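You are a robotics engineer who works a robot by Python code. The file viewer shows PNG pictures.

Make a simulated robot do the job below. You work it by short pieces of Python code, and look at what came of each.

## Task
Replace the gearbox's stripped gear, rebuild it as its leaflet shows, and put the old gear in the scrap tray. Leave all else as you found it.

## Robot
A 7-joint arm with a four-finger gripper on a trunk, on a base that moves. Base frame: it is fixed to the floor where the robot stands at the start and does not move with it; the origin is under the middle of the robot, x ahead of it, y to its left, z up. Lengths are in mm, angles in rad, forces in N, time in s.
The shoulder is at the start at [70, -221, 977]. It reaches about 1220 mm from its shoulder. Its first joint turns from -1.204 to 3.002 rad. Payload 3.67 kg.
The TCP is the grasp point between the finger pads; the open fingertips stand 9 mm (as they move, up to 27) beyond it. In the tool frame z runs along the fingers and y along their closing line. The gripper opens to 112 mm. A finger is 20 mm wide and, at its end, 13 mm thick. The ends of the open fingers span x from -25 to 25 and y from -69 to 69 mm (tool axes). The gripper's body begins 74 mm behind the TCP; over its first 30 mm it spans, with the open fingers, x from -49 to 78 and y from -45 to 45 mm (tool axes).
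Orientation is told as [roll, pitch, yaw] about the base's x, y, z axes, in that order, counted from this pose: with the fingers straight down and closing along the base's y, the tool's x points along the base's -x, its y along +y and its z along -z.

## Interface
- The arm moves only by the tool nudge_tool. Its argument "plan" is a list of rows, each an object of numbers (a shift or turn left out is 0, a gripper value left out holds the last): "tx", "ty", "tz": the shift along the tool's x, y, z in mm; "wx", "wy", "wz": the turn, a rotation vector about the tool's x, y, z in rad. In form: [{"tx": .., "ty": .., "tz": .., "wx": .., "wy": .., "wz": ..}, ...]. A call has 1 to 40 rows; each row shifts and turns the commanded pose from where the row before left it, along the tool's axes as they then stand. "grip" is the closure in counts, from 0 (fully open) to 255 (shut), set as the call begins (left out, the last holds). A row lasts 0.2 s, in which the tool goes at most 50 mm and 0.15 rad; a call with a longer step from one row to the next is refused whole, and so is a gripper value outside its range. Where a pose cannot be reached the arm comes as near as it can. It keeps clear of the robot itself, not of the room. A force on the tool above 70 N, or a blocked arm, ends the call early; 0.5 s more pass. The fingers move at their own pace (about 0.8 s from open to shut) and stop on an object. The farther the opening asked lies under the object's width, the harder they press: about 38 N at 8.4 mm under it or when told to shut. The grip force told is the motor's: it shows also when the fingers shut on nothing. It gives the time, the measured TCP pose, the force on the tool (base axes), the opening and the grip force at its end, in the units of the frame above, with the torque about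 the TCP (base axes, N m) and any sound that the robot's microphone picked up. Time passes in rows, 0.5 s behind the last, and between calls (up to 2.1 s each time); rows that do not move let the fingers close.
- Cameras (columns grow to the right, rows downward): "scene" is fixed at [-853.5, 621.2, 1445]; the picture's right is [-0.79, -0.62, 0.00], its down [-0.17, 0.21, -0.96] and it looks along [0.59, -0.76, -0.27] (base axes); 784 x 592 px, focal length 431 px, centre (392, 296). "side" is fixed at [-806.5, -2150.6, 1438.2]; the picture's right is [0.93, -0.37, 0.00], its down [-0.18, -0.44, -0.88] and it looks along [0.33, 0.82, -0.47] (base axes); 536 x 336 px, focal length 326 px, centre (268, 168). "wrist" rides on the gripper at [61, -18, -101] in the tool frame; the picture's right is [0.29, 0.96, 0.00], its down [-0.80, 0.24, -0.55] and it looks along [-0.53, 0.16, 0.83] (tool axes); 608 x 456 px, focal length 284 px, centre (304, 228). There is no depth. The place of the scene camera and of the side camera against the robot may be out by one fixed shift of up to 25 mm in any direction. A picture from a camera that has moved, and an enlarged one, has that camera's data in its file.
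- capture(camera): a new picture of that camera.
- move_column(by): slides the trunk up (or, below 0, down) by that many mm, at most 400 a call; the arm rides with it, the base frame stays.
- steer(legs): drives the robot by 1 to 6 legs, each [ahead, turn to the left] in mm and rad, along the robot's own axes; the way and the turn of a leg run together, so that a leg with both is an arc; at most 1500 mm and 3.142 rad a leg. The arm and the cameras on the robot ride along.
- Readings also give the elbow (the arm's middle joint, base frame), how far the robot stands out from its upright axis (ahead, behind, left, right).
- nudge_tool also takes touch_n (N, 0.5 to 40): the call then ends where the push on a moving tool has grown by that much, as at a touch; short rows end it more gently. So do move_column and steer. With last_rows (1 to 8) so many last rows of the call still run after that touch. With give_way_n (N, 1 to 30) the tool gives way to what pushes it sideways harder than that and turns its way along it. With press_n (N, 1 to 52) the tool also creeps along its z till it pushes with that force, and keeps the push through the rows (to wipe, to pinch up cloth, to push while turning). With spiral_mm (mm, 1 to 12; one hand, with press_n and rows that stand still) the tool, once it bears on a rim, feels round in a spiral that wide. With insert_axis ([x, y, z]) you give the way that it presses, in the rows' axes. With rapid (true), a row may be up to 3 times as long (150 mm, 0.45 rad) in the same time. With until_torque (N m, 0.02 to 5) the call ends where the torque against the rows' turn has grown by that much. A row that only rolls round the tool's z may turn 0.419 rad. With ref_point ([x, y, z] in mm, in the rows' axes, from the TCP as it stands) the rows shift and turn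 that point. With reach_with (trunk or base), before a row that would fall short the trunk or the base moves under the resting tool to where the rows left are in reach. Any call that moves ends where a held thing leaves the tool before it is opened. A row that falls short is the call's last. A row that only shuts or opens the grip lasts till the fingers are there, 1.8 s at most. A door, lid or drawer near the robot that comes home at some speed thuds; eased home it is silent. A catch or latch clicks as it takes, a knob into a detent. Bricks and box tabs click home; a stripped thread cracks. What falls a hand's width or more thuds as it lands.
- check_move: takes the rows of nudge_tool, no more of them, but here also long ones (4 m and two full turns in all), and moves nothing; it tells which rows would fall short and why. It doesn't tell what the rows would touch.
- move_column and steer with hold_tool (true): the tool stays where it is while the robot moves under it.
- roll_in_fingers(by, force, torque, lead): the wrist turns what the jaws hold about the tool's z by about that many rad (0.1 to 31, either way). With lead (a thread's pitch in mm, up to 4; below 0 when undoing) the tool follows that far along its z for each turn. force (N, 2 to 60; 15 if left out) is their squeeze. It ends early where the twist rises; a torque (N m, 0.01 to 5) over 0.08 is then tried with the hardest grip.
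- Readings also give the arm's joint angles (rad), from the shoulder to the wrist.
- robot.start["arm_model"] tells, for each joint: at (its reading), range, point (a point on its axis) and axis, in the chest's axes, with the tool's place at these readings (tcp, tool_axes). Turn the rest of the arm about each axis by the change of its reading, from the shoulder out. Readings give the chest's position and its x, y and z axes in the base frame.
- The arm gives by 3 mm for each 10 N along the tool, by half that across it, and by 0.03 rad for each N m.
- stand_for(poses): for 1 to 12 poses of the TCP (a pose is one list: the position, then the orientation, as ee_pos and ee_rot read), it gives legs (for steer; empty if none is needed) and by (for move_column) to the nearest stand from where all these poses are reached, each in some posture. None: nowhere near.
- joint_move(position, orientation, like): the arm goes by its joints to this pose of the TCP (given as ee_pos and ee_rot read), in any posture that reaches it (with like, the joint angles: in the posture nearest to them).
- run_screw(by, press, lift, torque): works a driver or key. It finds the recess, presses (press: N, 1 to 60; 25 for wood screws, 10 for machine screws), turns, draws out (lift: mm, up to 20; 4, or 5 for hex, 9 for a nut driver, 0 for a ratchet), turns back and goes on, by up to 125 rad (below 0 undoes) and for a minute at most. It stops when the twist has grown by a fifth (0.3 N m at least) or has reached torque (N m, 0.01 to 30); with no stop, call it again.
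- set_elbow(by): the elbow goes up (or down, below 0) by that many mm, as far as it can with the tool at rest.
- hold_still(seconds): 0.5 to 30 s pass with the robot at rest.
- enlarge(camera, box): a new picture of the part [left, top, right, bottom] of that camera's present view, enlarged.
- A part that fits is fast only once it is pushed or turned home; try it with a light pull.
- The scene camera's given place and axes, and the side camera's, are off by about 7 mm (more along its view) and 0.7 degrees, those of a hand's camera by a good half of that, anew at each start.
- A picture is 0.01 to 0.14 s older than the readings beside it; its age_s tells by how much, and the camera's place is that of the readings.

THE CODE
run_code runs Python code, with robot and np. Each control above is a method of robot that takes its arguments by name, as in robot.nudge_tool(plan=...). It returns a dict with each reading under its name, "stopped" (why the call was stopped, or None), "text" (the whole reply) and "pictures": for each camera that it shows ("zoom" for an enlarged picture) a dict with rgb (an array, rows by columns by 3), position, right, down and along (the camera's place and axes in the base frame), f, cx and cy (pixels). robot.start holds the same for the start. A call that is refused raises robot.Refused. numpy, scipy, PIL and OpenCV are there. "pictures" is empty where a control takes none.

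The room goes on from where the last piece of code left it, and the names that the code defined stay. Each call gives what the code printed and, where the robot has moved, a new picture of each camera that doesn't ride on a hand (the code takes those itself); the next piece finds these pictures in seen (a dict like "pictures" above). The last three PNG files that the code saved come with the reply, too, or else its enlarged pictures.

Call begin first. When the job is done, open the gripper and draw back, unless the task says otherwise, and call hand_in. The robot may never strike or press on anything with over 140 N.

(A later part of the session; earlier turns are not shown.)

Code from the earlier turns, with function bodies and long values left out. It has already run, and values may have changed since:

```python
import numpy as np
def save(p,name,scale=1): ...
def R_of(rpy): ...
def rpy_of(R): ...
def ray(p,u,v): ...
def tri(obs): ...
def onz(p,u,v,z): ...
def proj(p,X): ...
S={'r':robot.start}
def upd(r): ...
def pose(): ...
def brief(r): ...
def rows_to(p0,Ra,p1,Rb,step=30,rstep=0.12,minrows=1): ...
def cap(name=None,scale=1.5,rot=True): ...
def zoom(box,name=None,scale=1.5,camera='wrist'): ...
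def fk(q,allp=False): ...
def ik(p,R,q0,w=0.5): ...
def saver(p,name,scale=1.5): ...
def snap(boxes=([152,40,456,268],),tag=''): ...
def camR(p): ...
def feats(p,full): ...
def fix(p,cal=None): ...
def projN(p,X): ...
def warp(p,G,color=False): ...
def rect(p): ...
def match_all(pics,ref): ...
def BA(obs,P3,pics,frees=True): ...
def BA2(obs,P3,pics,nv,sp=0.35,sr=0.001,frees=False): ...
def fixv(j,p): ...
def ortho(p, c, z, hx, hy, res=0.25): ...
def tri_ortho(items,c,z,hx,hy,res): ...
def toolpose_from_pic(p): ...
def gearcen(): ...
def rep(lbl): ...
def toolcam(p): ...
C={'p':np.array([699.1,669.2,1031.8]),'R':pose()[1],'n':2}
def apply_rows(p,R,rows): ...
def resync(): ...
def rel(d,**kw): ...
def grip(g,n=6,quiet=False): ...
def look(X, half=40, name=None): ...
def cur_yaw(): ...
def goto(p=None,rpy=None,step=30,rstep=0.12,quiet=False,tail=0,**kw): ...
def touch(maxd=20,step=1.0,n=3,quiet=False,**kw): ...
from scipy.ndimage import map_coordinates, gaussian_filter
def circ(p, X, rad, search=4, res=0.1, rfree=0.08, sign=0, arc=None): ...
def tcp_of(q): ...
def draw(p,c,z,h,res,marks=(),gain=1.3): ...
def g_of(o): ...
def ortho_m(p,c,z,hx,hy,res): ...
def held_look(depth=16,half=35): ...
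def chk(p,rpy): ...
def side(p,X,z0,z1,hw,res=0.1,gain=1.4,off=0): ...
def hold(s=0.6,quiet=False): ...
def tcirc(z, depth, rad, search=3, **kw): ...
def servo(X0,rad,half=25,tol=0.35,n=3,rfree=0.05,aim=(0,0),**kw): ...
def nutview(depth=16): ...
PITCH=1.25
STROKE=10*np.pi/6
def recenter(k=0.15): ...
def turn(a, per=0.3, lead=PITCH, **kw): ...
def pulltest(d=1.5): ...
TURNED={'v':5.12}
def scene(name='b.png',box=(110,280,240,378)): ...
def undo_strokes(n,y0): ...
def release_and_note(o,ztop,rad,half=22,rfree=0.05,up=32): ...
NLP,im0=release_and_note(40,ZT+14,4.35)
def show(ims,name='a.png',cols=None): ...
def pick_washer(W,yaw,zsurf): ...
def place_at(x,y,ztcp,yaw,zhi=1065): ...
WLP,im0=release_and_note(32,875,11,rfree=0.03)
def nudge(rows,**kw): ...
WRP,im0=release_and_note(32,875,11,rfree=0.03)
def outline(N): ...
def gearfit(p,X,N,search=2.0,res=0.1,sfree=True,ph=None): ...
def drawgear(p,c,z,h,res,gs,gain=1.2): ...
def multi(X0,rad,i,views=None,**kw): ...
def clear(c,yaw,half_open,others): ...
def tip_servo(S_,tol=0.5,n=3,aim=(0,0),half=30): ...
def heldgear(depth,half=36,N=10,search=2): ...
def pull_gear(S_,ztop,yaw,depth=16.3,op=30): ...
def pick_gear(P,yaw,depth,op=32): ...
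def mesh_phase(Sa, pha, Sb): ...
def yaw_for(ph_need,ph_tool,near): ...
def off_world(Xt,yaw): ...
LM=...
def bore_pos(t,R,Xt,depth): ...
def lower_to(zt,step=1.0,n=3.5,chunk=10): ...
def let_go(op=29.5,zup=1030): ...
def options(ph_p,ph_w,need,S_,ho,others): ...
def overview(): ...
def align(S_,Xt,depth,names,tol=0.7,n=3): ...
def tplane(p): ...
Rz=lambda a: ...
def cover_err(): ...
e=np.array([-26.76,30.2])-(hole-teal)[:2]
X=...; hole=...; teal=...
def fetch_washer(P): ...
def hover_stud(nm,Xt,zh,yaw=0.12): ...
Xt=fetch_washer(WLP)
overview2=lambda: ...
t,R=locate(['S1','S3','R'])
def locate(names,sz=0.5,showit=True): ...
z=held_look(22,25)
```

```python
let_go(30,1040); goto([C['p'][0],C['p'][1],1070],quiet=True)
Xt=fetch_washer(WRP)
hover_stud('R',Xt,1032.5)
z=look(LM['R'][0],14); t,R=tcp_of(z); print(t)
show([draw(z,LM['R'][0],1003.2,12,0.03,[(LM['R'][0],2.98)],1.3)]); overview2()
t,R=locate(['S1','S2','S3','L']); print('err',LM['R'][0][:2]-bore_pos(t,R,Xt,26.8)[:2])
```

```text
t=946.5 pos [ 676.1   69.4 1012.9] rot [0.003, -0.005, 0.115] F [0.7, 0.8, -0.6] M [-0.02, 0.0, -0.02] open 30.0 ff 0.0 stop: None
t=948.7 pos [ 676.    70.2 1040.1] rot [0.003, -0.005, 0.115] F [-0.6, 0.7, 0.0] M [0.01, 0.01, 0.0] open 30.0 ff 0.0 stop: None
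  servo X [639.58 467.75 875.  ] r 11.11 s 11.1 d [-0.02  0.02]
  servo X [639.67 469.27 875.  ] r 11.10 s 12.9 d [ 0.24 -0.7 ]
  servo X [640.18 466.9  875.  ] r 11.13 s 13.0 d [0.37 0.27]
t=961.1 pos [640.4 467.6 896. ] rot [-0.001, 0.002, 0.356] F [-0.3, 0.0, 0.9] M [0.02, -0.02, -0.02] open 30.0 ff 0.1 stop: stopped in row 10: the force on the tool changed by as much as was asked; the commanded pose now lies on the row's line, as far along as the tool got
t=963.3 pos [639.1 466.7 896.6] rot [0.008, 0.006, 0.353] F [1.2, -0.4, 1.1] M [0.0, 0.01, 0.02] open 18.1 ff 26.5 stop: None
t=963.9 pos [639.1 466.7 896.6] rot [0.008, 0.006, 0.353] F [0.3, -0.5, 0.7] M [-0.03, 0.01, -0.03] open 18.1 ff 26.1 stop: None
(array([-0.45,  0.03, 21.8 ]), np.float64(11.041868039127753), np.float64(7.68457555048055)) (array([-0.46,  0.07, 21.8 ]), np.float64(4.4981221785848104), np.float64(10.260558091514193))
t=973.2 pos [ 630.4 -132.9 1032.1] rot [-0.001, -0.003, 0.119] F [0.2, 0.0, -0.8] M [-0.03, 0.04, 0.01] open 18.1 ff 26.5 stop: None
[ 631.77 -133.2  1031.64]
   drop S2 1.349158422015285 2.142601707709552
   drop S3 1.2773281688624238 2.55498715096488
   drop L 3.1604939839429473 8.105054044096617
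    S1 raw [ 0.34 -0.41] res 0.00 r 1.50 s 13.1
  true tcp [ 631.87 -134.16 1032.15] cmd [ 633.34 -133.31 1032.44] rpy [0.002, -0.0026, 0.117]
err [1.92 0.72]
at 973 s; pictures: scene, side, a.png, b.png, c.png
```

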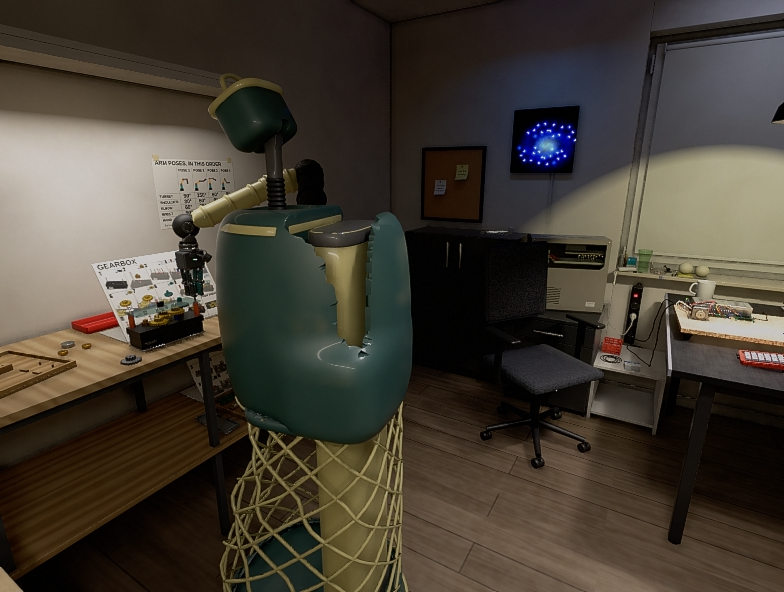

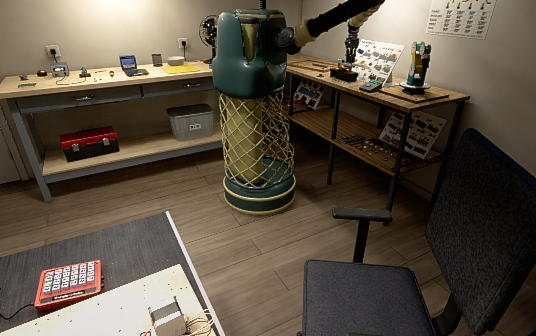

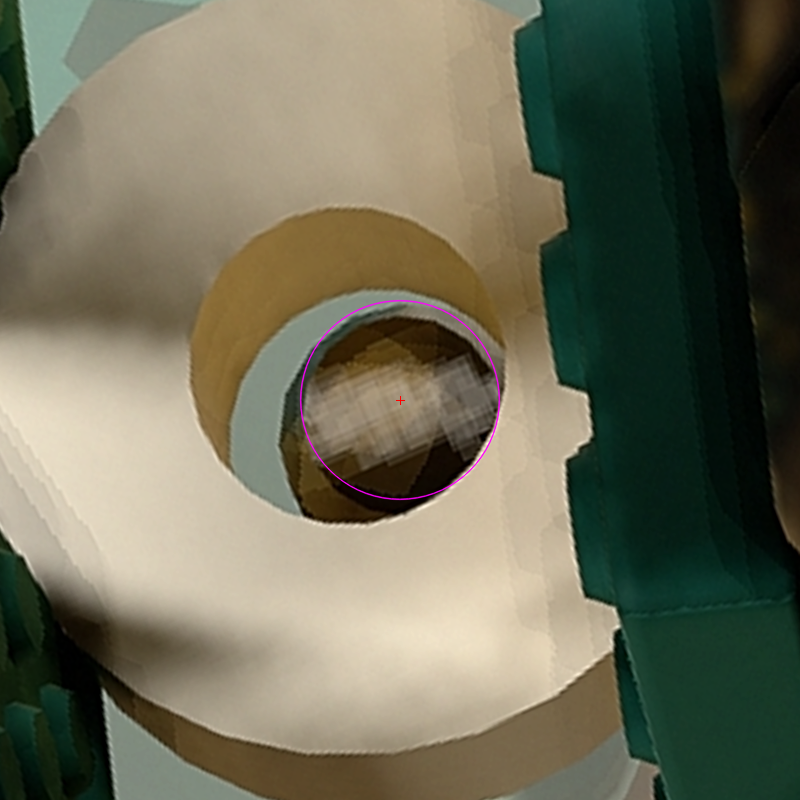

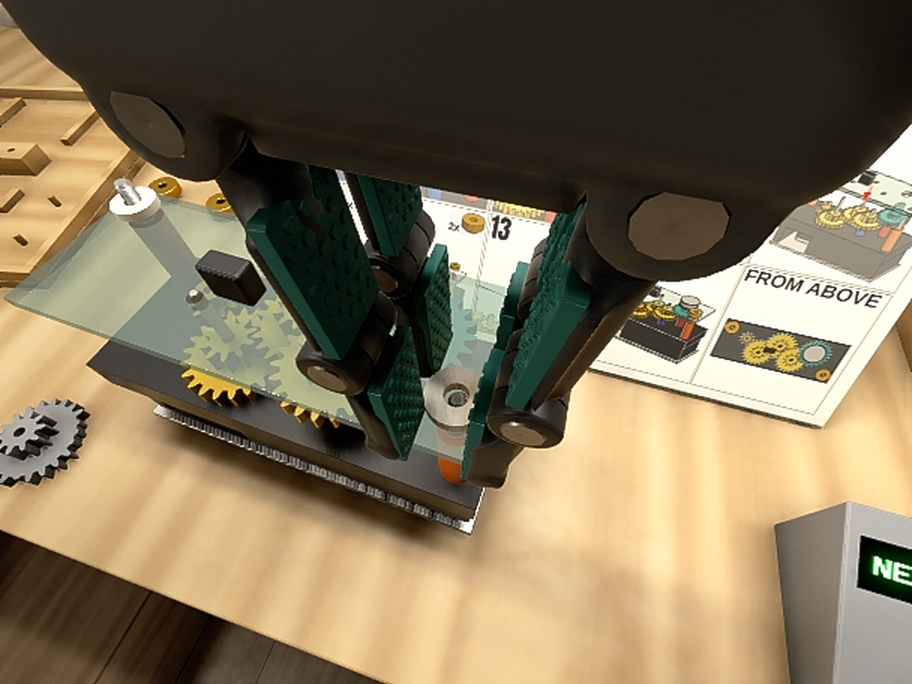

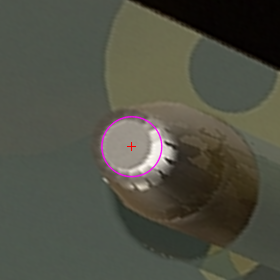

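```python
rel([1.6,0,0],quiet=True,tail=1)
z=look(LM['R'][0],14); t,R=tcp_of(z); print(t); im0=draw(z,bore_pos(t,R,Xt,t[2]-1003.2),1003.2,12,0.04,[(bore_pos(t,R,Xt,t[2]-1003.2),2.98)],1.3)
r=lower_to(1009,step=0.6,chunk=7,n=3)
hold(); z=held_look(22,25); show([im0,z['rgb'][::-1,::-1]])
```

```text
[ 635.27 -132.83 1032.17]
t=976.3 pos [ 633.3 -132.7 1026.6] rot [0.001, -0.003, 0.119] F [-0.2, -0.4, 0.0] M [0.0, -0.01, -0.03] open 18.1 ff 25.3 stop: None
t=979.6 pos [ 632.7 -133.8 1017.2] rot [0.001, -0.003, 0.119] F [-0.6, -0.5, 0.6] M [0.01, -0.01, 0.02] open 18.1 ff 26.3 stop: None
t=982.5 pos [ 633.8 -134.2 1012.4] rot [0.001, -0.003, 0.119] F [-1.0, 0.3, 0.4] M [0.02, 0.04, 0.01] open 18.1 ff 26.2 stop: stopped in row 9: the force on the tool changed by as much as was asked; the commanded pose now lies on the row's line, as far along as the tool got
t=983.1 pos [ 634.1 -134.6 1012.4] rot [0.001, -0.003, 0.119] F [-0.3, 0.0, 0.9] M [0.04, 0.0, 0.0] open 18.1 ff 26.1 stop: None
at 983 s; pictures: scene, side, a.png
```

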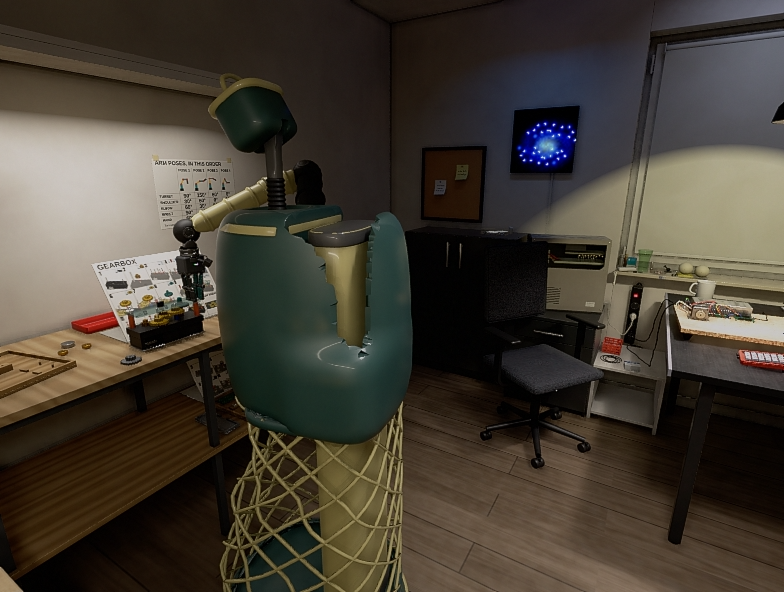

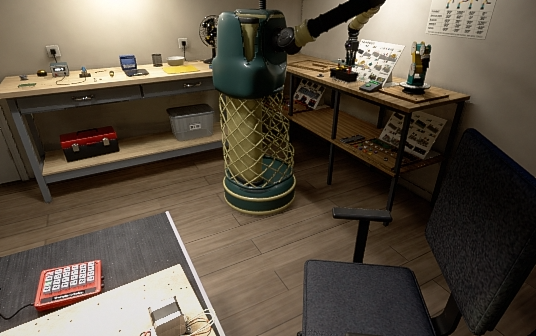

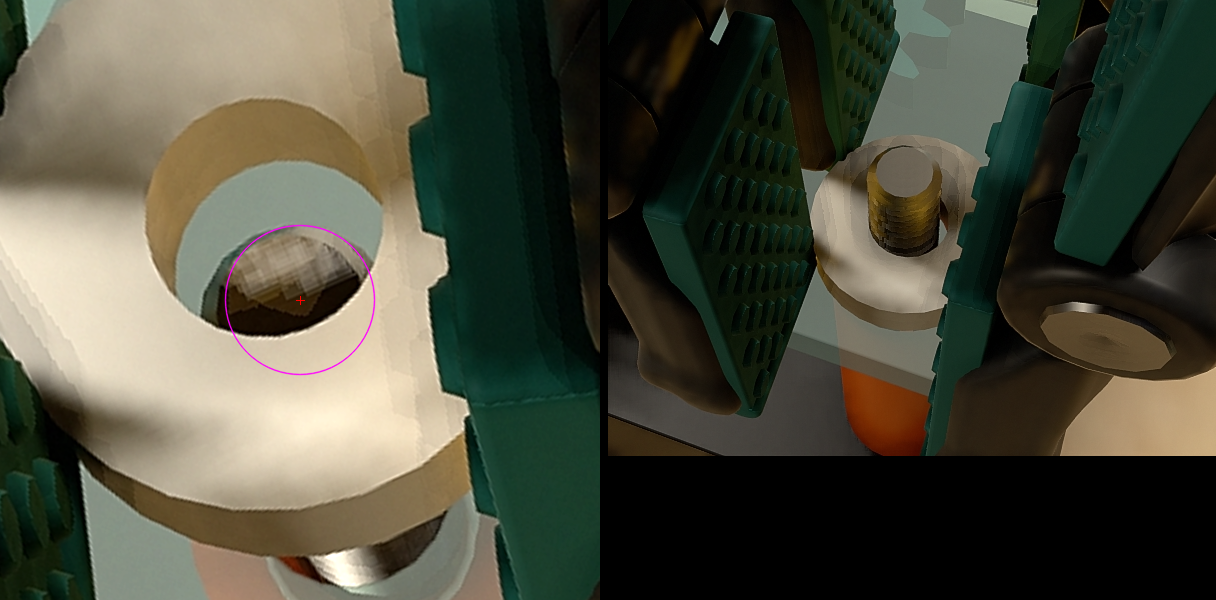

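```python
let_go(30,1040); goto([C['p'][0],C['p'][1],1075],quiet=True)
def fetch_nut(P):
    goto([700,150,1075],0.12,quiet=True)
    goto([P[0],P[1],1060],0.12,quiet=True); grip(g_of(38),n=1,quiet=True); goto([P[0],P[1],912],0.12,step=20,quiet=True,tail=1)
    servo(P,4.35,n=3,tol=0.8)
    goto([C['p'][0],C['p'][1],892.2],0.12,step=3,touch_n=3)
    servo(P,4.35,n=2,tol=0.8)
    grip(g_of(29),n=2,quiet=True); r=grip(255,n=4); zt=tcp_of(look(P))[0][2]
    dep=(C['p'][2]*2+zt+r['ee_pos'][2])/4-P[2]
    rel([0,0,20],step=5,quiet=True); goto([C['p'][0],C['p'][1],1075],quiet=True)
    z=held_look(dep,20); h=tcirc(z,dep,4.38,rfree=0.04); print('dep',dep,h[:3])
    goto([700,150,1075],0.12,quiet=True)
    return np.array([-h[0][0],h[0][1]]),dep,draw(h[3],(0,0),-dep,17.5,0.07,[(h[0]*[-1,1,-1],h[1])],1.2)
Xt,dep,im0=fetch_nut(NLP)
hover_stud('L',Xt,1003.2+14+dep+3)
e=align(LM['L'][0][:2],Xt,dep+14,['S1','S2'],tol=0.6)
z=look(LM['L'][0],20); show([im0,z['rgb'][::-1,::-1]])
```

```text
t=984.2 pos [ 633.5 -133.1 1012.7] rot [0.001, -0.003, 0.119] F [0.2, 0.6, -0.2] M [-0.01, 0.0, -0.01] open 30.2 ff 0.1 stop: None
t=986.9 pos [ 633.3 -134.7 1041. ] rot [0.001, -0.003, 0.119] F [0.2, 1.0, 0.2] M [-0.04, -0.03, -0.01] open 30.2 ff 0.0 stop: None
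  servo X [790.2  177.59 876.  ] r 4.35 s 11.9 d [-0.07  0.42]
t=996.0 pos [790.3 176.5 892.9] rot [0.0, 0.003, 0.116] F [-0.3, -0.3, 0.0] M [0.03, 0.0, -0.02] open 38.0 ff 0.1 stop: None
  servo X [790.95 178.06 876.  ] r 4.35 s 12.6 d [0.35 0.86]
  servo X [790.25 177.18 876.  ] r 4.31 s 12.9 d [ 0.24 -0.01]
t=998.7 pos [789.8 178.4 893.1] rot [0.002, 0.003, 0.116] F [0.1, -0.4, -0.3] M [-0.01, 0.0, -0.03] open 24.1 ff 38.5 stop: None
dep 16.56242999153517 (array([ 0.3 , -0.08, 16.56]), np.float64(4.3878548877924315), np.float64(11.566910587154867))
t=1007.3 pos [ 675.5   73.  1036.5] rot [0.003, -0.002, 0.118] F [-0.6, 0.1, -0.5] M [0.02, 0.0, -0.03] open 24.1 ff 37.8 stop: None
    S1 raw [0.44 0.67] res 0.08 r 1.39 s 19.0
    S2 raw [0.54 0.68] res 0.09 r 1.47 s 18.4
  true tcp [ 676.53   73.27 1036.82] cmd [ 676.17   71.4  1036.72] rpy [0.0026, 0.0023, 0.1181]
  err [-0.15 -2.22]
    S1 raw [-0.47 -0.1 ] res 0.06 r 1.38 s 19.8
    S2 raw [-0.31 -0.21] res 0.07 r 1.45 s 19.5
  true tcp [ 676.99   70.81 1037.06] cmd [ 676.05   69.58 1036.85] rpy [0.0041, 0.0011, 0.1189]
  err [-0.65  0.19]
    S1 raw [-0.64  1.4 ] res 0.07 r 1.39 s 19.4
    S2 raw [-0.57  1.38] res 0.08 r 1.47 s 19.0
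  true tcp [ 676.07   70.87 1036.54] cmd [ 675.53   69.56 1036.7 ] rpy [0.0038, 0.0016, 0.1186]
  err [0.29 0.13]
at 1008 s; pictures: scene, side, c.png, a.png
```

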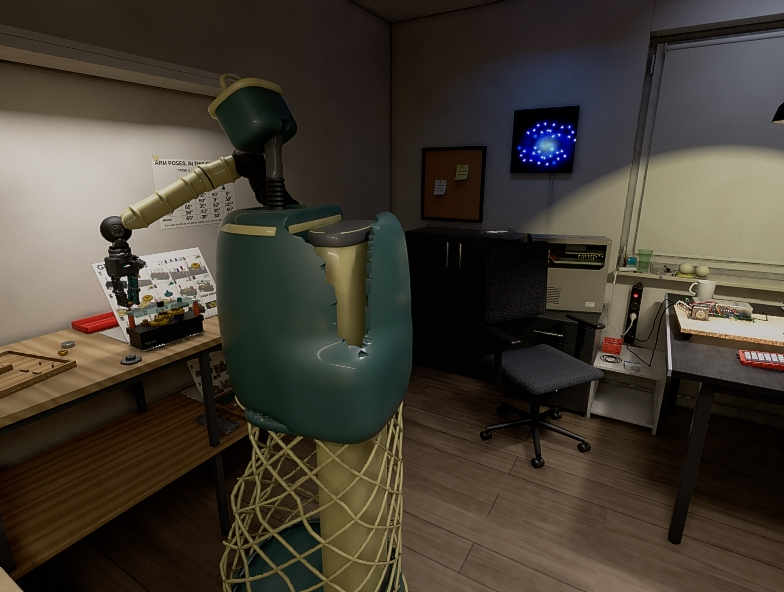

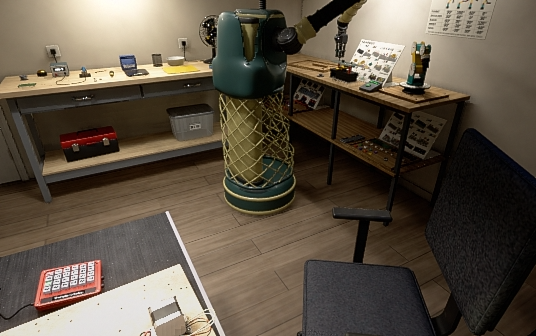

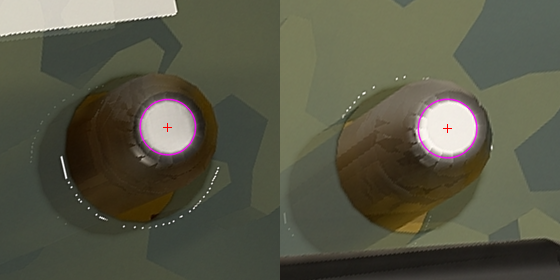

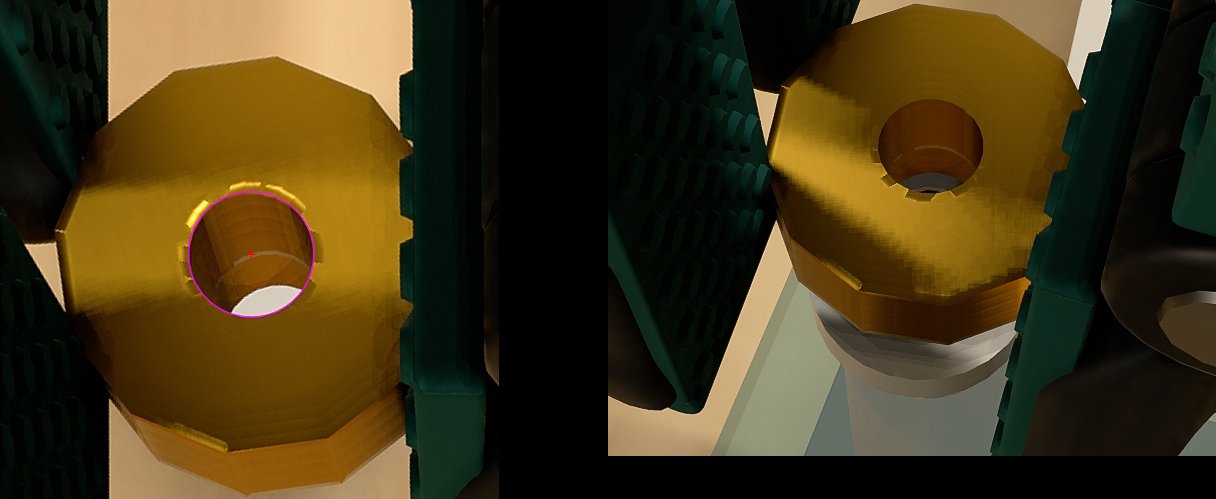

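```python
r=lower_to(1020,step=0.5,chunk=6,n=3)
hold(); print('seated would be',1005.5+dep); show([nutview(dep)]); scene()
```

```text
t=1011.1 pos [ 676.9   70.2 1031.7] rot [0.003, -0.002, 0.116] F [0.3, -1.3, -0.6] M [-0.02, 0.06, 0.0] open 24.1 ff 37.9 stop: None
t=1013.1 pos [ 676.6   69.7 1028.5] rot [0.003, -0.002, 0.116] F [1.9, -0.7, -1.8] M [0.02, -0.04, 0.01] open 24.1 ff 37.7 stop: stopped in row 5: the force on the tool changed by as much as was asked; the commanded pose now lies on the row's line, as far along as the tool got
t=1013.7 pos [ 676.6   69.7 1028.5] rot [0.005, -0.004, 0.116] F [2.0, -0.2, -0.6] M [0.09, -0.07, -0.02] open 24.1 ff 37.7 stop: None
seated would be 1022.0624299915352
  hole [ 0.32 -0.15 16.56] r 4.31 stud offs [0.1  1.01 0.  ] r 2.83 s 1.0
at 1014 s; pictures: scene, side, a.png, b.png
```

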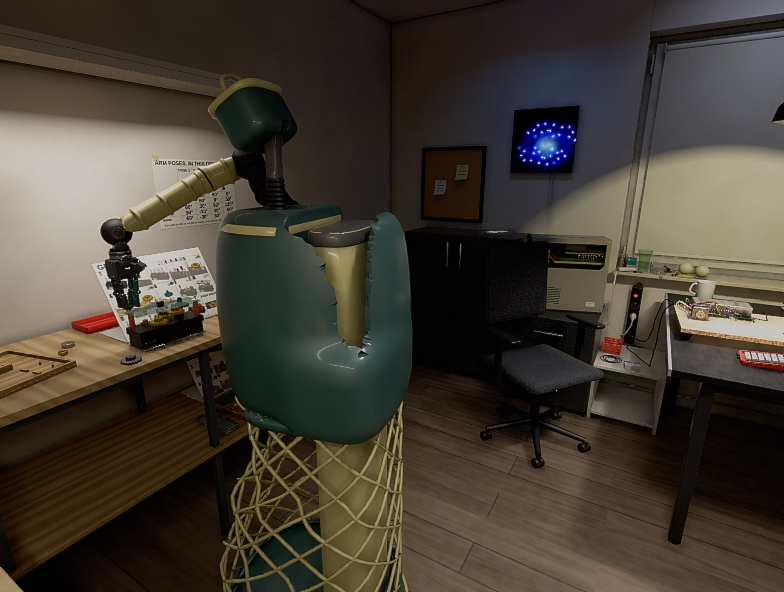

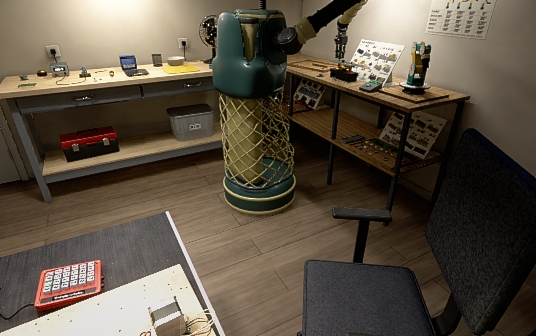

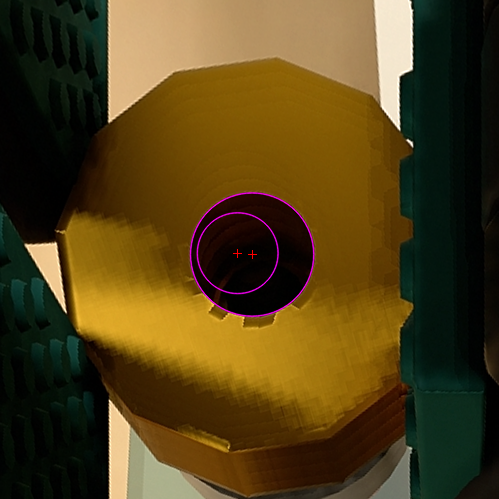

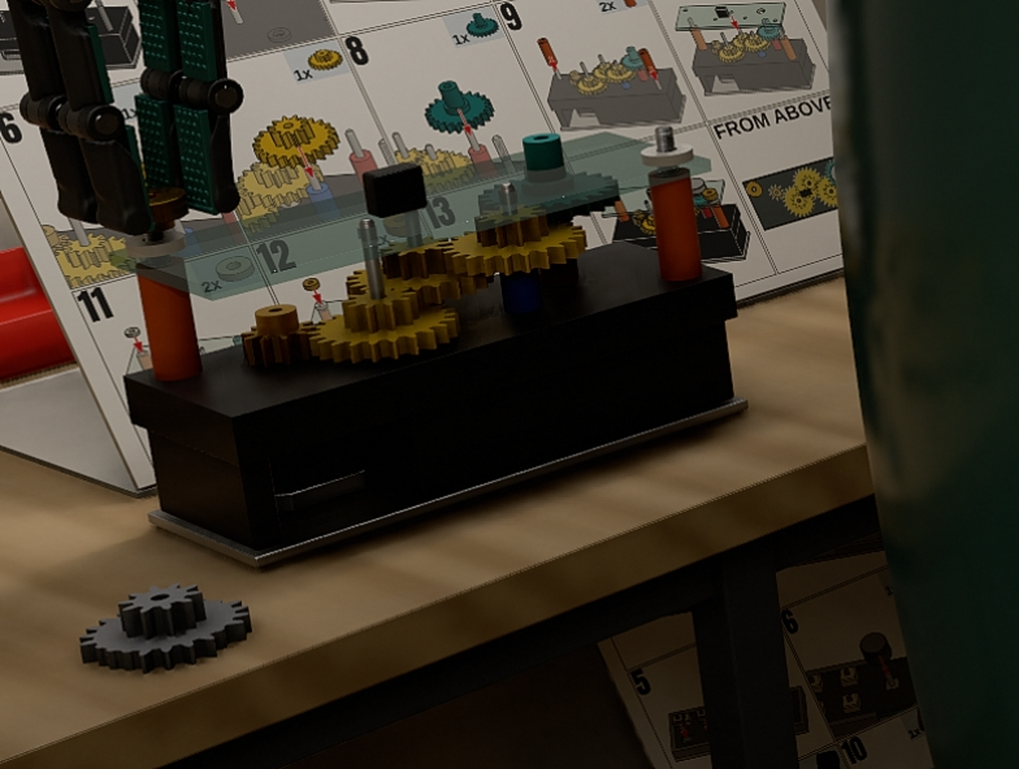

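```python
rel([0.4,0,0],quiet=True)
r=lower_to(1024,step=0.4,chunk=4,n=3); hold()
nudge([dict(tz=0.7)]); hold()
for k in range(3):
    r=nudge([dict(wz=0.1,tz=0.02)]*4+[dict(tx=0.)]*2); brief(r)
hold()
print(pulltest(2.5)); brief(S['r'])
nudge([dict(tz=2.5)]); hold()
```

```text
t=1015.6 pos [ 676.6   69.6 1028.5] rot [0.005, 0.001, 0.119] F [-2.1, 1.3, 1.1] M [0.15, -0.02, 0.0] open 24.1 ff 38.4 stop: stopped in row 5: the force on the tool changed by as much as was asked; the commanded pose now lies on the row's line, as far along as the tool got
t=1016.2 pos [ 676.6   69.6 1028.5] rot [0.005, 0.001, 0.119] F [-2.7, 1.5, 0.5] M [0.13, 0.01, -0.01] open 24.1 ff 37.5 stop: None
t=1017.1 pos [ 676.6   69.6 1028.5] rot [0.006, 0.0, 0.116] F [-1.2, 1.0, 3.0] M [0.12, -0.02, -0.02] open 24.1 ff 37.8 stop: None
t=1018.4 pos [ 676.6   69.7 1028.4] rot [0.003, -0.001, -0.281] F [-0.7, 2.2, 3.3] M [0.14, 0.07, -0.01] open 24.1 ff 37.9 stop: None
t=1019.7 pos [ 676.7   69.7 1028.3] rot [0.002, 0.001, -0.681] F [-1.7, 1.2, 0.6] M [0.05, -0.02, 0.01] open 24.1 ff 38.1 stop: None
t=1021.0 pos [ 676.7   69.6 1028.2] rot [0.004, 0.001, -1.081] F [1.5, 2.3, 1.4] M [-0.01, -0.02, 0.01] open 24.1 ff 38.0 stop: None
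t=1021.6 pos [ 676.6   69.7 1028.2] rot [0.006, 0.001, -1.081] F [1.9, 1.2, 0.6] M [0.01, -0.03, 0.03] open 24.1 ff 37.7 stop: None
(0.4, -8.3)
t=1023.3 pos [ 676.7   69.7 1028.2] rot [0.004, 0.001, -1.081] F [-0.8, -1.3, -8.3] M [-0.01, -0.04, 0.0] open 24.1 ff 37.4 stop: None
t=1024.3 pos [ 676.6   69.7 1028.2] rot [0.005, 0.002, -1.08] F [2.8, 0.0, -3.2] M [-0.04, -0.06, -0.03] open 24.1 ff 37.4 stop: None
at 1024 s; pictures: scene, side
```

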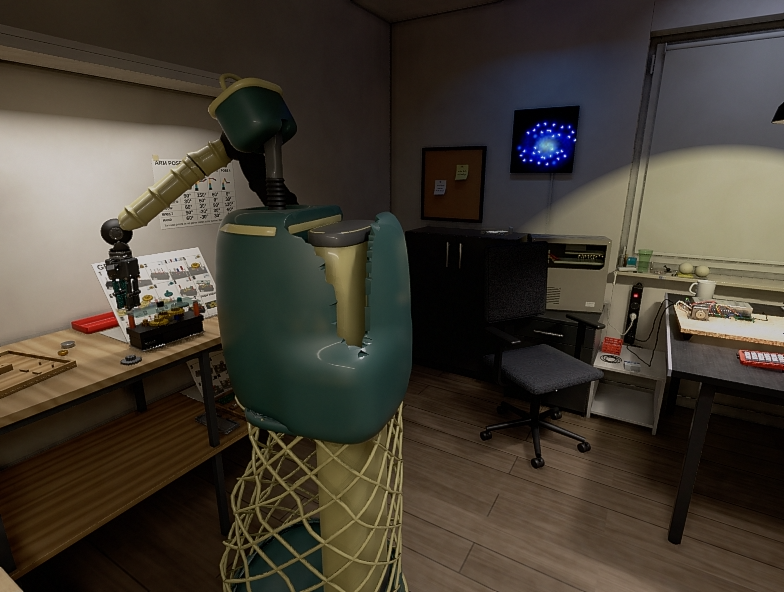

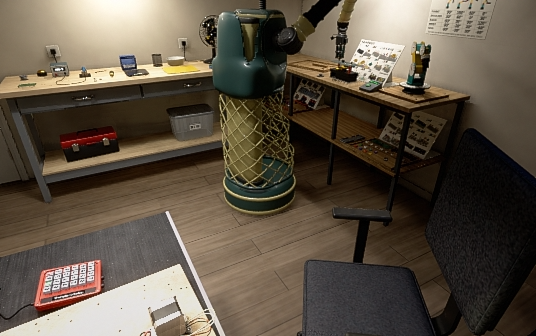

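```python
print(S['r']['joint angles'],[l for l in S['r']['text'].split('\n') if 'joints allow' in l])
def regrip_to(y1):
    grip(g_of(36),n=2,quiet=True)
    turn(y1-cur_yaw(),0.4,0)
    grip(g_of(29),n=1,quiet=True); grip(255,n=3,quiet=True)
    return recenter()
def screw(a,per=0.14,tq=0.2):
    n=int(np.ceil(a/per)); da=a/n; y0=cur_yaw()
    rows=[dict(wz=da,tz=da*PITCH/(2*np.pi))]*n
    while rows:
        r=nudge(rows[:40],until_torque=tq); rows=rows[40:]
        if r['stopped']: break
    TURNED['v']+=y0-cur_yaw(); brief(r); print('   turned',TURNED['v'])
    return r
TURNED['v']=1.2
recenter()
YB=cur_yaw()
for i in range(3):
    print(regrip_to(YB+STROKE),S['r']['joint angles'][6])
    r=screw(STROKE)
    if r['stopped']: break
    recenter()
show([nutview(dep)])
```

```text
[2.428, 0.391, 0.517, 1.885, -0.826, -0.894, 2.248] []
[-0.5  2.  -0.4] -2.714
t=1039.6 pos [ 676.3   70.3 1025.7] rot [0.002, 0.001, -1.079] F [2.0, -1.0, -0.1] M [0.0, 0.02, 0.07] open 23.8 ff 37.5 stop: None
   turned 6.435769884775086
[-0.6  2.2  0.4] -2.712
t=1054.8 pos [ 678.3   69.8 1026.4] rot [0.002, -0.004, -1.076] F [1.1, -3.1, -0.1] M [0.02, -0.01, 0.02] open 26.0 ff 38.0 stop: None
   turned 11.671756782418269
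[1.1 0.5 0.4] -2.707
t=1070.1 pos [ 676.6   70.  1025.9] rot [-0.002, 0.001, -1.076] F [1.1, 3.2, 0.7] M [0.0, -0.03, 0.01] open 24.1 ff 38.3 stop: None
   turned 16.90774434194792
  hole [ 0.81 -0.27 16.56] r 4.32 stud offs [-1.73 -0.5   0.  ] r 2.77 s 16.3
at 1071 s; pictures: scene, side, a.png
```

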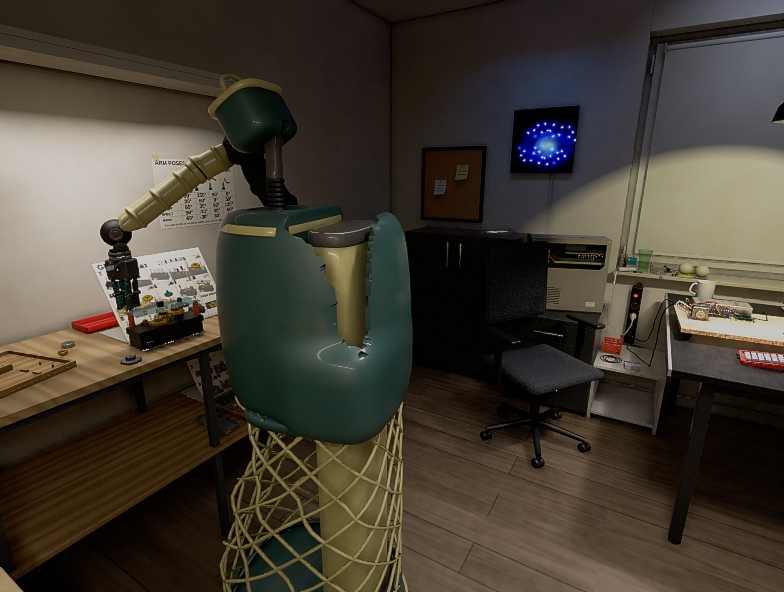

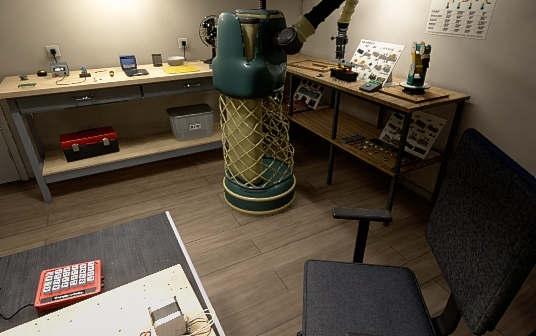

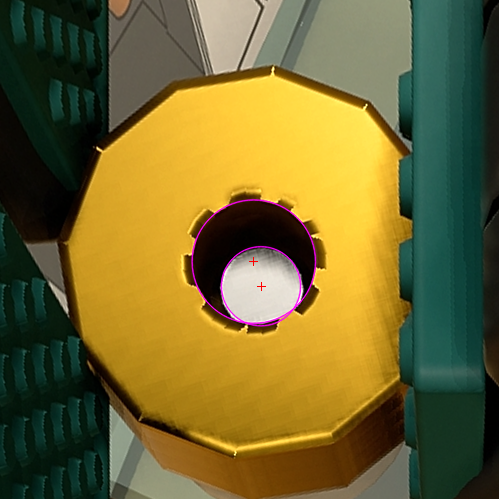

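```python
def regrip_to(y1,dz=0):
    grip(g_of(36),n=2,quiet=True)
    if dz: rel([0,0,dz],quiet=True)
    turn(y1-cur_yaw(),0.4,0)
    grip(g_of(29),n=1,quiet=True); grip(255,n=3,quiet=True)
    return recenter()
for i in range(3):
    print(regrip_to(YB+STROKE,-1.2 if i==0 else 0),S['r']['joint angles'][6])
    r=screw(STROKE,per=0.07,tq=0.2)
    if r['stopped']: break
    recenter()
print(r['text']); hold()
show([nutview(dep)]); scene()
```

```text
[ 0.8 -0.9  0.4] -2.716
t=1093.8 pos [ 677.6   70.3 1023.8] rot [0.0, -0.002, -1.08] F [3.1, 1.2, 0.2] M [-0.05, -0.02, 0.01] open 24.1 ff 37.9 stop: None
   turned 22.143616057700765
[ 0.6 -2.6  1.3] -2.705
t=1118.0 pos [ 678.7   70.4 1026. ] rot [-0.002, -0.009, -0.226] F [1.4, -2.8, 0.1] M [0.03, -0.01, -0.13] open 23.6 ff 37.9 stop: stopped in row 24: the torque grew by the amount asked; the commanded pose is now the measured one
   turned 26.526008288336104
time_s: 1118.0
ee_pos: [678.7, 70.4, 1026.0]
ee_rot: [-0.002, -0.009, -0.226]
force: [1.4, -2.8, 0.1]
moment: [0.03, -0.01, -0.13]
opening: 23.6
finger_force: 37.9
joint angles: [2.292, 0.546, 0.731, 1.878, -1.054, -1.065, 1.543]
elbow: [538.0, -338.0, 1466.7]
joints allow a turn about the tool's z of: [2.443, -4.712]
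trunk travel left (down, up): [-630.0, 210.0]
robot x, y, heading: [-41.0, -57.7, 0.385]
stands out: [779.0, 280.0, 300.0, 566.0]
chest position: [-38.6, -59.6, 1182.0]
chest axes: [[0.9276, 0.3735, -0.0003], [-0.3735, 0.9276, 0.0005], [0.0005, -0.0004, 1.0]]
stopped in row 24: the torque grew by the amount asked; the commanded pose is now the measured one
t=1118.5 pos [ 678.7   70.4 1026. ] rot [0.002, -0.006, -0.222] F [1.2, -2.1, -0.1] M [-0.01, -0.03, -0.1] open 23.6 ff 38.4 stop: None
  hole [ 1.11 -0.37 16.56] r 4.26 stud offs [-1.07 -0.29  0.  ] r 2.87 s 15.6
at 1119 s; pictures: scene, side, a.png, b.png
```

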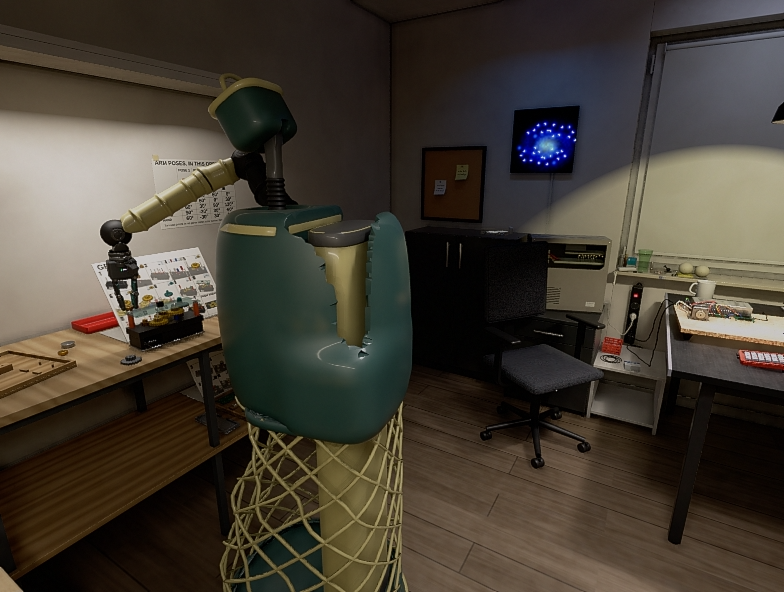

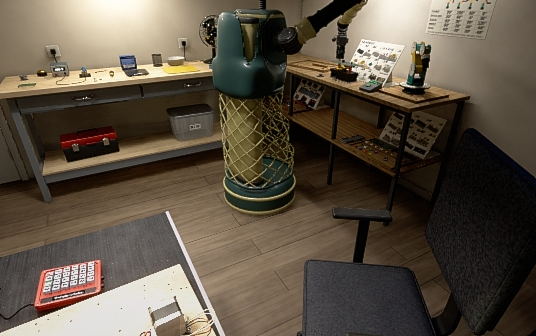

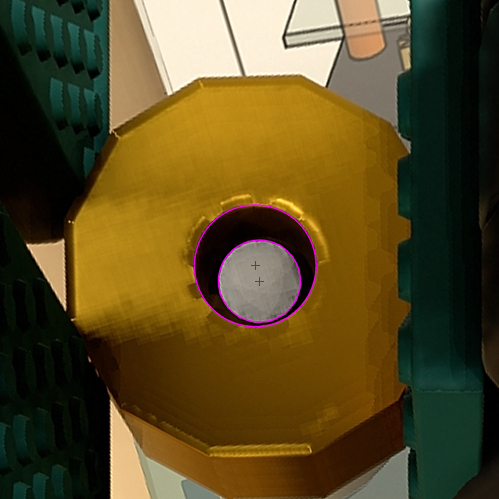

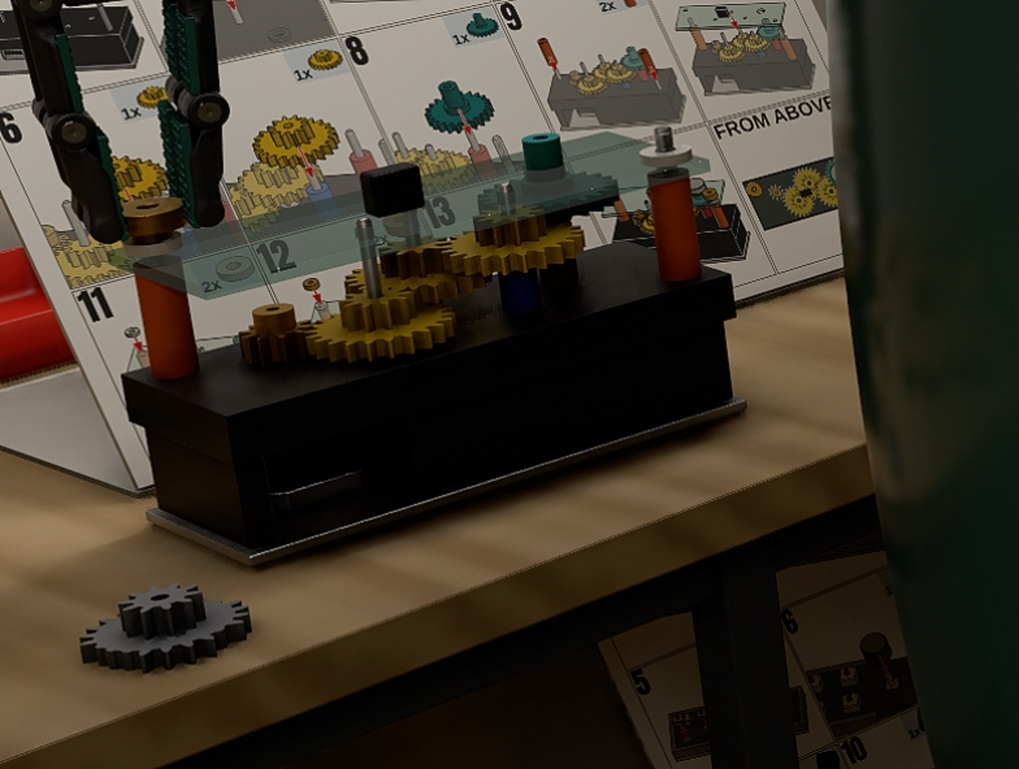

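```python
def gb_state():
    out=[]
    for n in('S1','S2'):
        X0=LM[n][0]+[1.5,1.5,0]; z=look(X0,12); X,r_,s=circ(z,X0,1.45,search=4,rfree=0.1,sign=-1,res=0.07); out.append(X[:2]-tcp_of(z)[0][:2])
    return np.array(out)
print(recenter()); print(recenter())
g0=gb_state(); print(g0)
for k in range(8):
    nudge([dict(wz=0.012)]*2); r=hold(0.6)
    if r['moment'][2]>0.24: break
print(gb_state()); show([nutview(dep+2.2)])
```

```text
[ 0.7 -2.3 -0.5]
[ 3.6 -1.1  0.5]
[[ -35.73  -71.03]
 [  -9.89 -101.71]]
t=1121.6 pos [ 678.7   70.4 1026. ] rot [0.0, -0.005, -0.242] F [-1.7, 2.0, 0.0] M [-0.04, -0.03, 0.17] open 23.6 ff 37.5 stop: None
t=1122.9 pos [ 678.7   70.4 1026. ] rot [-0.001, -0.006, -0.263] F [-1.5, 0.8, 0.6] M [-0.06, 0.02, 0.14] open 23.6 ff 37.0 stop: None
t=1124.2 pos [ 678.7   70.4 1026. ] rot [0.0, -0.007, -0.284] F [-1.4, 0.8, 0.9] M [-0.03, 0.0, 0.18] open 23.6 ff 37.5 stop: None
t=1125.4 pos [ 678.8   70.4 1026. ] rot [-0.001, -0.005, -0.308] F [-0.8, 1.7, 0.5] M [0.01, 0.01, 0.16] open 23.6 ff 37.7 stop: None
t=1126.5 pos [ 678.8   70.4 1026. ] rot [0.0, -0.004, -0.333] F [-1.2, 1.5, 1.0] M [0.05, 0.07, 0.12] open 23.6 ff 37.6 stop: None
t=1127.7 pos [ 678.8   70.4 1026. ] rot [0.001, -0.001, -0.363] F [-1.0, 1.4, 0.5] M [0.04, 0.03, 0.14] open 23.6 ff 37.8 stop: None
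t=1128.9 pos [ 679.    70.4 1026. ] rot [-0.001, -0.005, -0.386] F [-1.4, 1.6, -0.1] M [0.1, 0.02, 0.11] open 23.6 ff 38.1 stop: None
t=1130.3 pos [ 679.    70.4 1026. ] rot [0.001, -0.005, -0.411] F [-1.4, 1.9, 0.5] M [0.01, 0.04, 0.15] open 23.6 ff 38.0 stop: None
[[ -36.09  -70.87]
 [ -10.31 -101.59]]
  hole [ 0.1  -0.05 18.76] r 4.33 stud offs [-1.08 -0.31  0.  ] r 2.91 s 14.8
at 1130 s; pictures: scene, side, a.png
```

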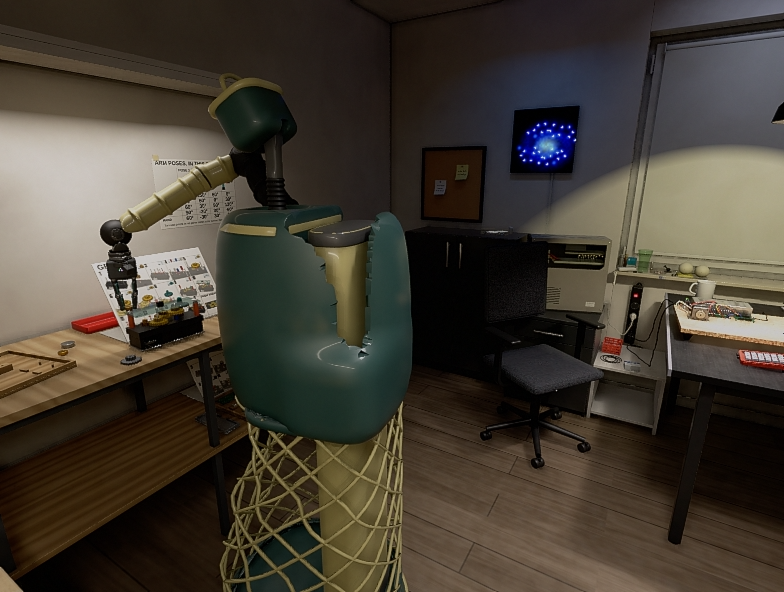

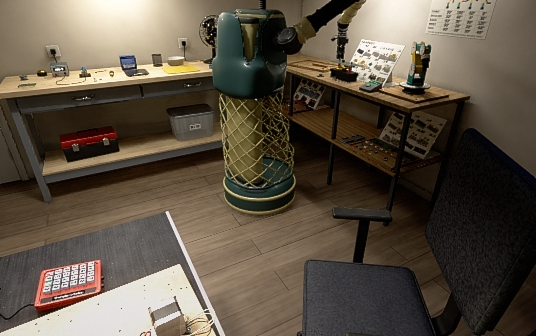

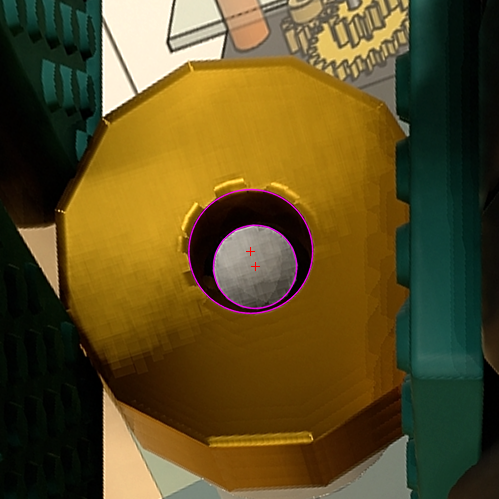

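```python
def nut_angle(depth):
    z=held_look(depth,22); X,r_,s,q2=tcirc(z,depth,4.33,rfree=0.04); Xw=X*[-1,1,-1]
    im=ortho(q2,Xw,Xw[2],17,17,0.07).astype(float); g=gaussian_filter(np.log(im+10),(1,1,0))
    th=np.radians(np.arange(-50,75,1.0)); best=[]
    for a in np.radians(np.arange(0,30,0.5)):
        sc=-1
        for R_ in (13.7,13.85,14.0,14.15):
            rr=R_*np.cos(np.pi/12)/np.cos((th-a)%(np.pi/6)-np.pi/12)
            f=lambda r:np.stack([map_coordinates(g[...,c],[(17-r*np.cos(th))/0.07-.5,(17-r*np.sin(th))/0.07-.5],order=1) for c in range(3)])
            sc=max(sc,np.sqrt(np.abs(f(rr+0.12)-f(rr-0.12)).sum(0)).mean())
        best.append(sc)
    return np.argmax(best)*0.5
def stud_off(depth):
    z=held_look(depth,22); X,r_,s,q2=tcirc(z,depth,4.32,rfree=0.05); Xw=X*[-1,1,-1]
    X2,r2,s2=circ(q2,Xw+[-1.2,-0.3,0],2.9,search=1.0,rfree=0.05,sign=-1); return (X2-Xw)[:2],round(s2,1)
print(regrip_to(cur_yaw()+np.pi/2,-1.8)); recenter()
dN=17.0
print(nut_angle(dN),stud_off(dN)); g0=gb_state()
for k in range(10):
    nudge([dict(wz=0.03,tz=0.006)]*4); r=hold(0.6); print('    nut in hand',nut_angle(dN))
    if r['moment'][2]>0.27: break
print(stud_off(dN)); print(gb_state()-g0); show([nutview(dN)])
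```

```text
[-0.6  0.2  0.1]
17.5 (array([-1.39, -0.39]), np.float64(22.1))
t=1137.2 pos [ 678.9   70.1 1023.2] rot [-0.005, -0.003, 1.047] F [-1.6, 1.7, 0.1] M [-0.04, 0.0, 0.14] open 23.8 ff 38.0 stop: None
    nut in hand 19.0
t=1138.9 pos [ 679.    70.1 1023.2] rot [-0.003, -0.003, 0.925] F [-1.7, 0.9, -0.2] M [0.04, -0.03, 0.16] open 23.8 ff 37.2 stop: None
    nut in hand 19.5
t=1140.7 pos [ 679.1   70.1 1023.2] rot [-0.002, -0.004, 0.805] F [-2.0, 1.4, 0.1] M [-0.01, -0.01, 0.14] open 23.8 ff 37.6 stop: None
    nut in hand 20.5
t=1142.3 pos [ 679.1   70.2 1023.3] rot [-0.002, -0.003, 0.69] F [-1.7, 1.6, -0.2] M [-0.02, -0.03, 0.24] open 23.8 ff 38.6 stop: None
    nut in hand 22.0
t=1144.0 pos [ 679.3   70.2 1023.3] rot [-0.002, 0.0, 0.568] F [-1.1, 2.0, -0.2] M [-0.01, 0.01, 0.19] open 23.8 ff 37.8 stop: None
    nut in hand 23.0
t=1145.6 pos [ 679.2   70.1 1023.3] rot [-0.001, -0.001, 0.451] F [0.8, -1.5, 0.1] M [-0.02, -0.01, 0.25] open 23.8 ff 37.7 stop: None
    nut in hand 24.0
t=1147.3 pos [ 679.3   70.2 1023.4] rot [-0.002, 0.0, 0.339] F [-0.5, 1.9, 1.2] M [0.0, 0.03, 0.69] open 24.5 ff 37.7 stop: None
    nut in hand 0.5
(array([-1.09, -0.33]), np.float64(8.2))
[[ 0.08 -0.37]
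 [ 3.98  2.53]]
  hole [ 0.07 -0.04 17.  ] r 4.36 stud offs [-1.08 -0.34  0.  ] r 2.86 s 8.8
at 1147 s; pictures: scene, side, a.png
```

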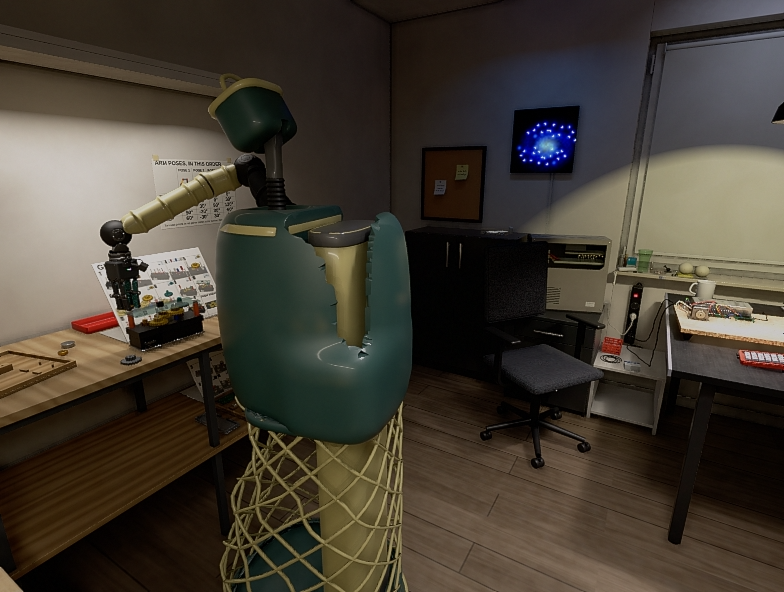

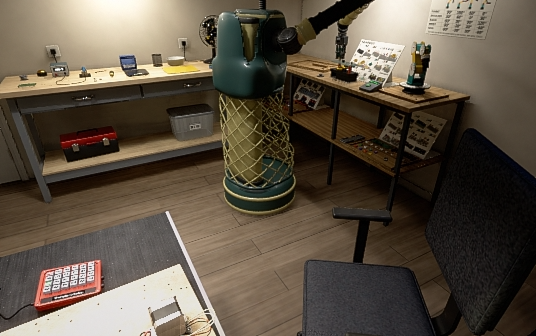

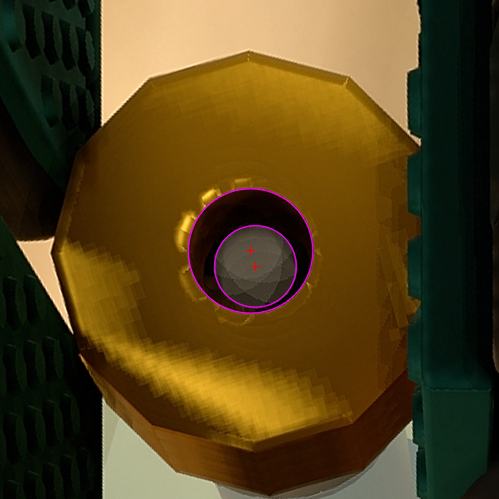

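```python
let_go(38,1050); grip(0,n=1,quiet=True)
goto([660,-30,1085],0.08,quiet=True,tail=2)
p=look([655,-30,995],135); show([ortho(p,(655,-30),995,60,130,0.2)]); scene()
```

```text
t=1148.3 pos [ 680.4   69.6 1024.2] rot [-0.003, 0.0, 0.321] F [-0.6, 0.5, 0.0] M [-0.01, 0.01, -0.03] open 39.1 ff 0.1 stop: None
t=1150.5 pos [ 677.2   69.4 1049.9] rot [-0.001, 0.0, 0.321] F [-0.3, -0.4, 0.2] M [0.02, -0.02, 0.01] open 39.1 ff 0.0 stop: None
at 1153 s; pictures: scene, side, a.png, b.png
```

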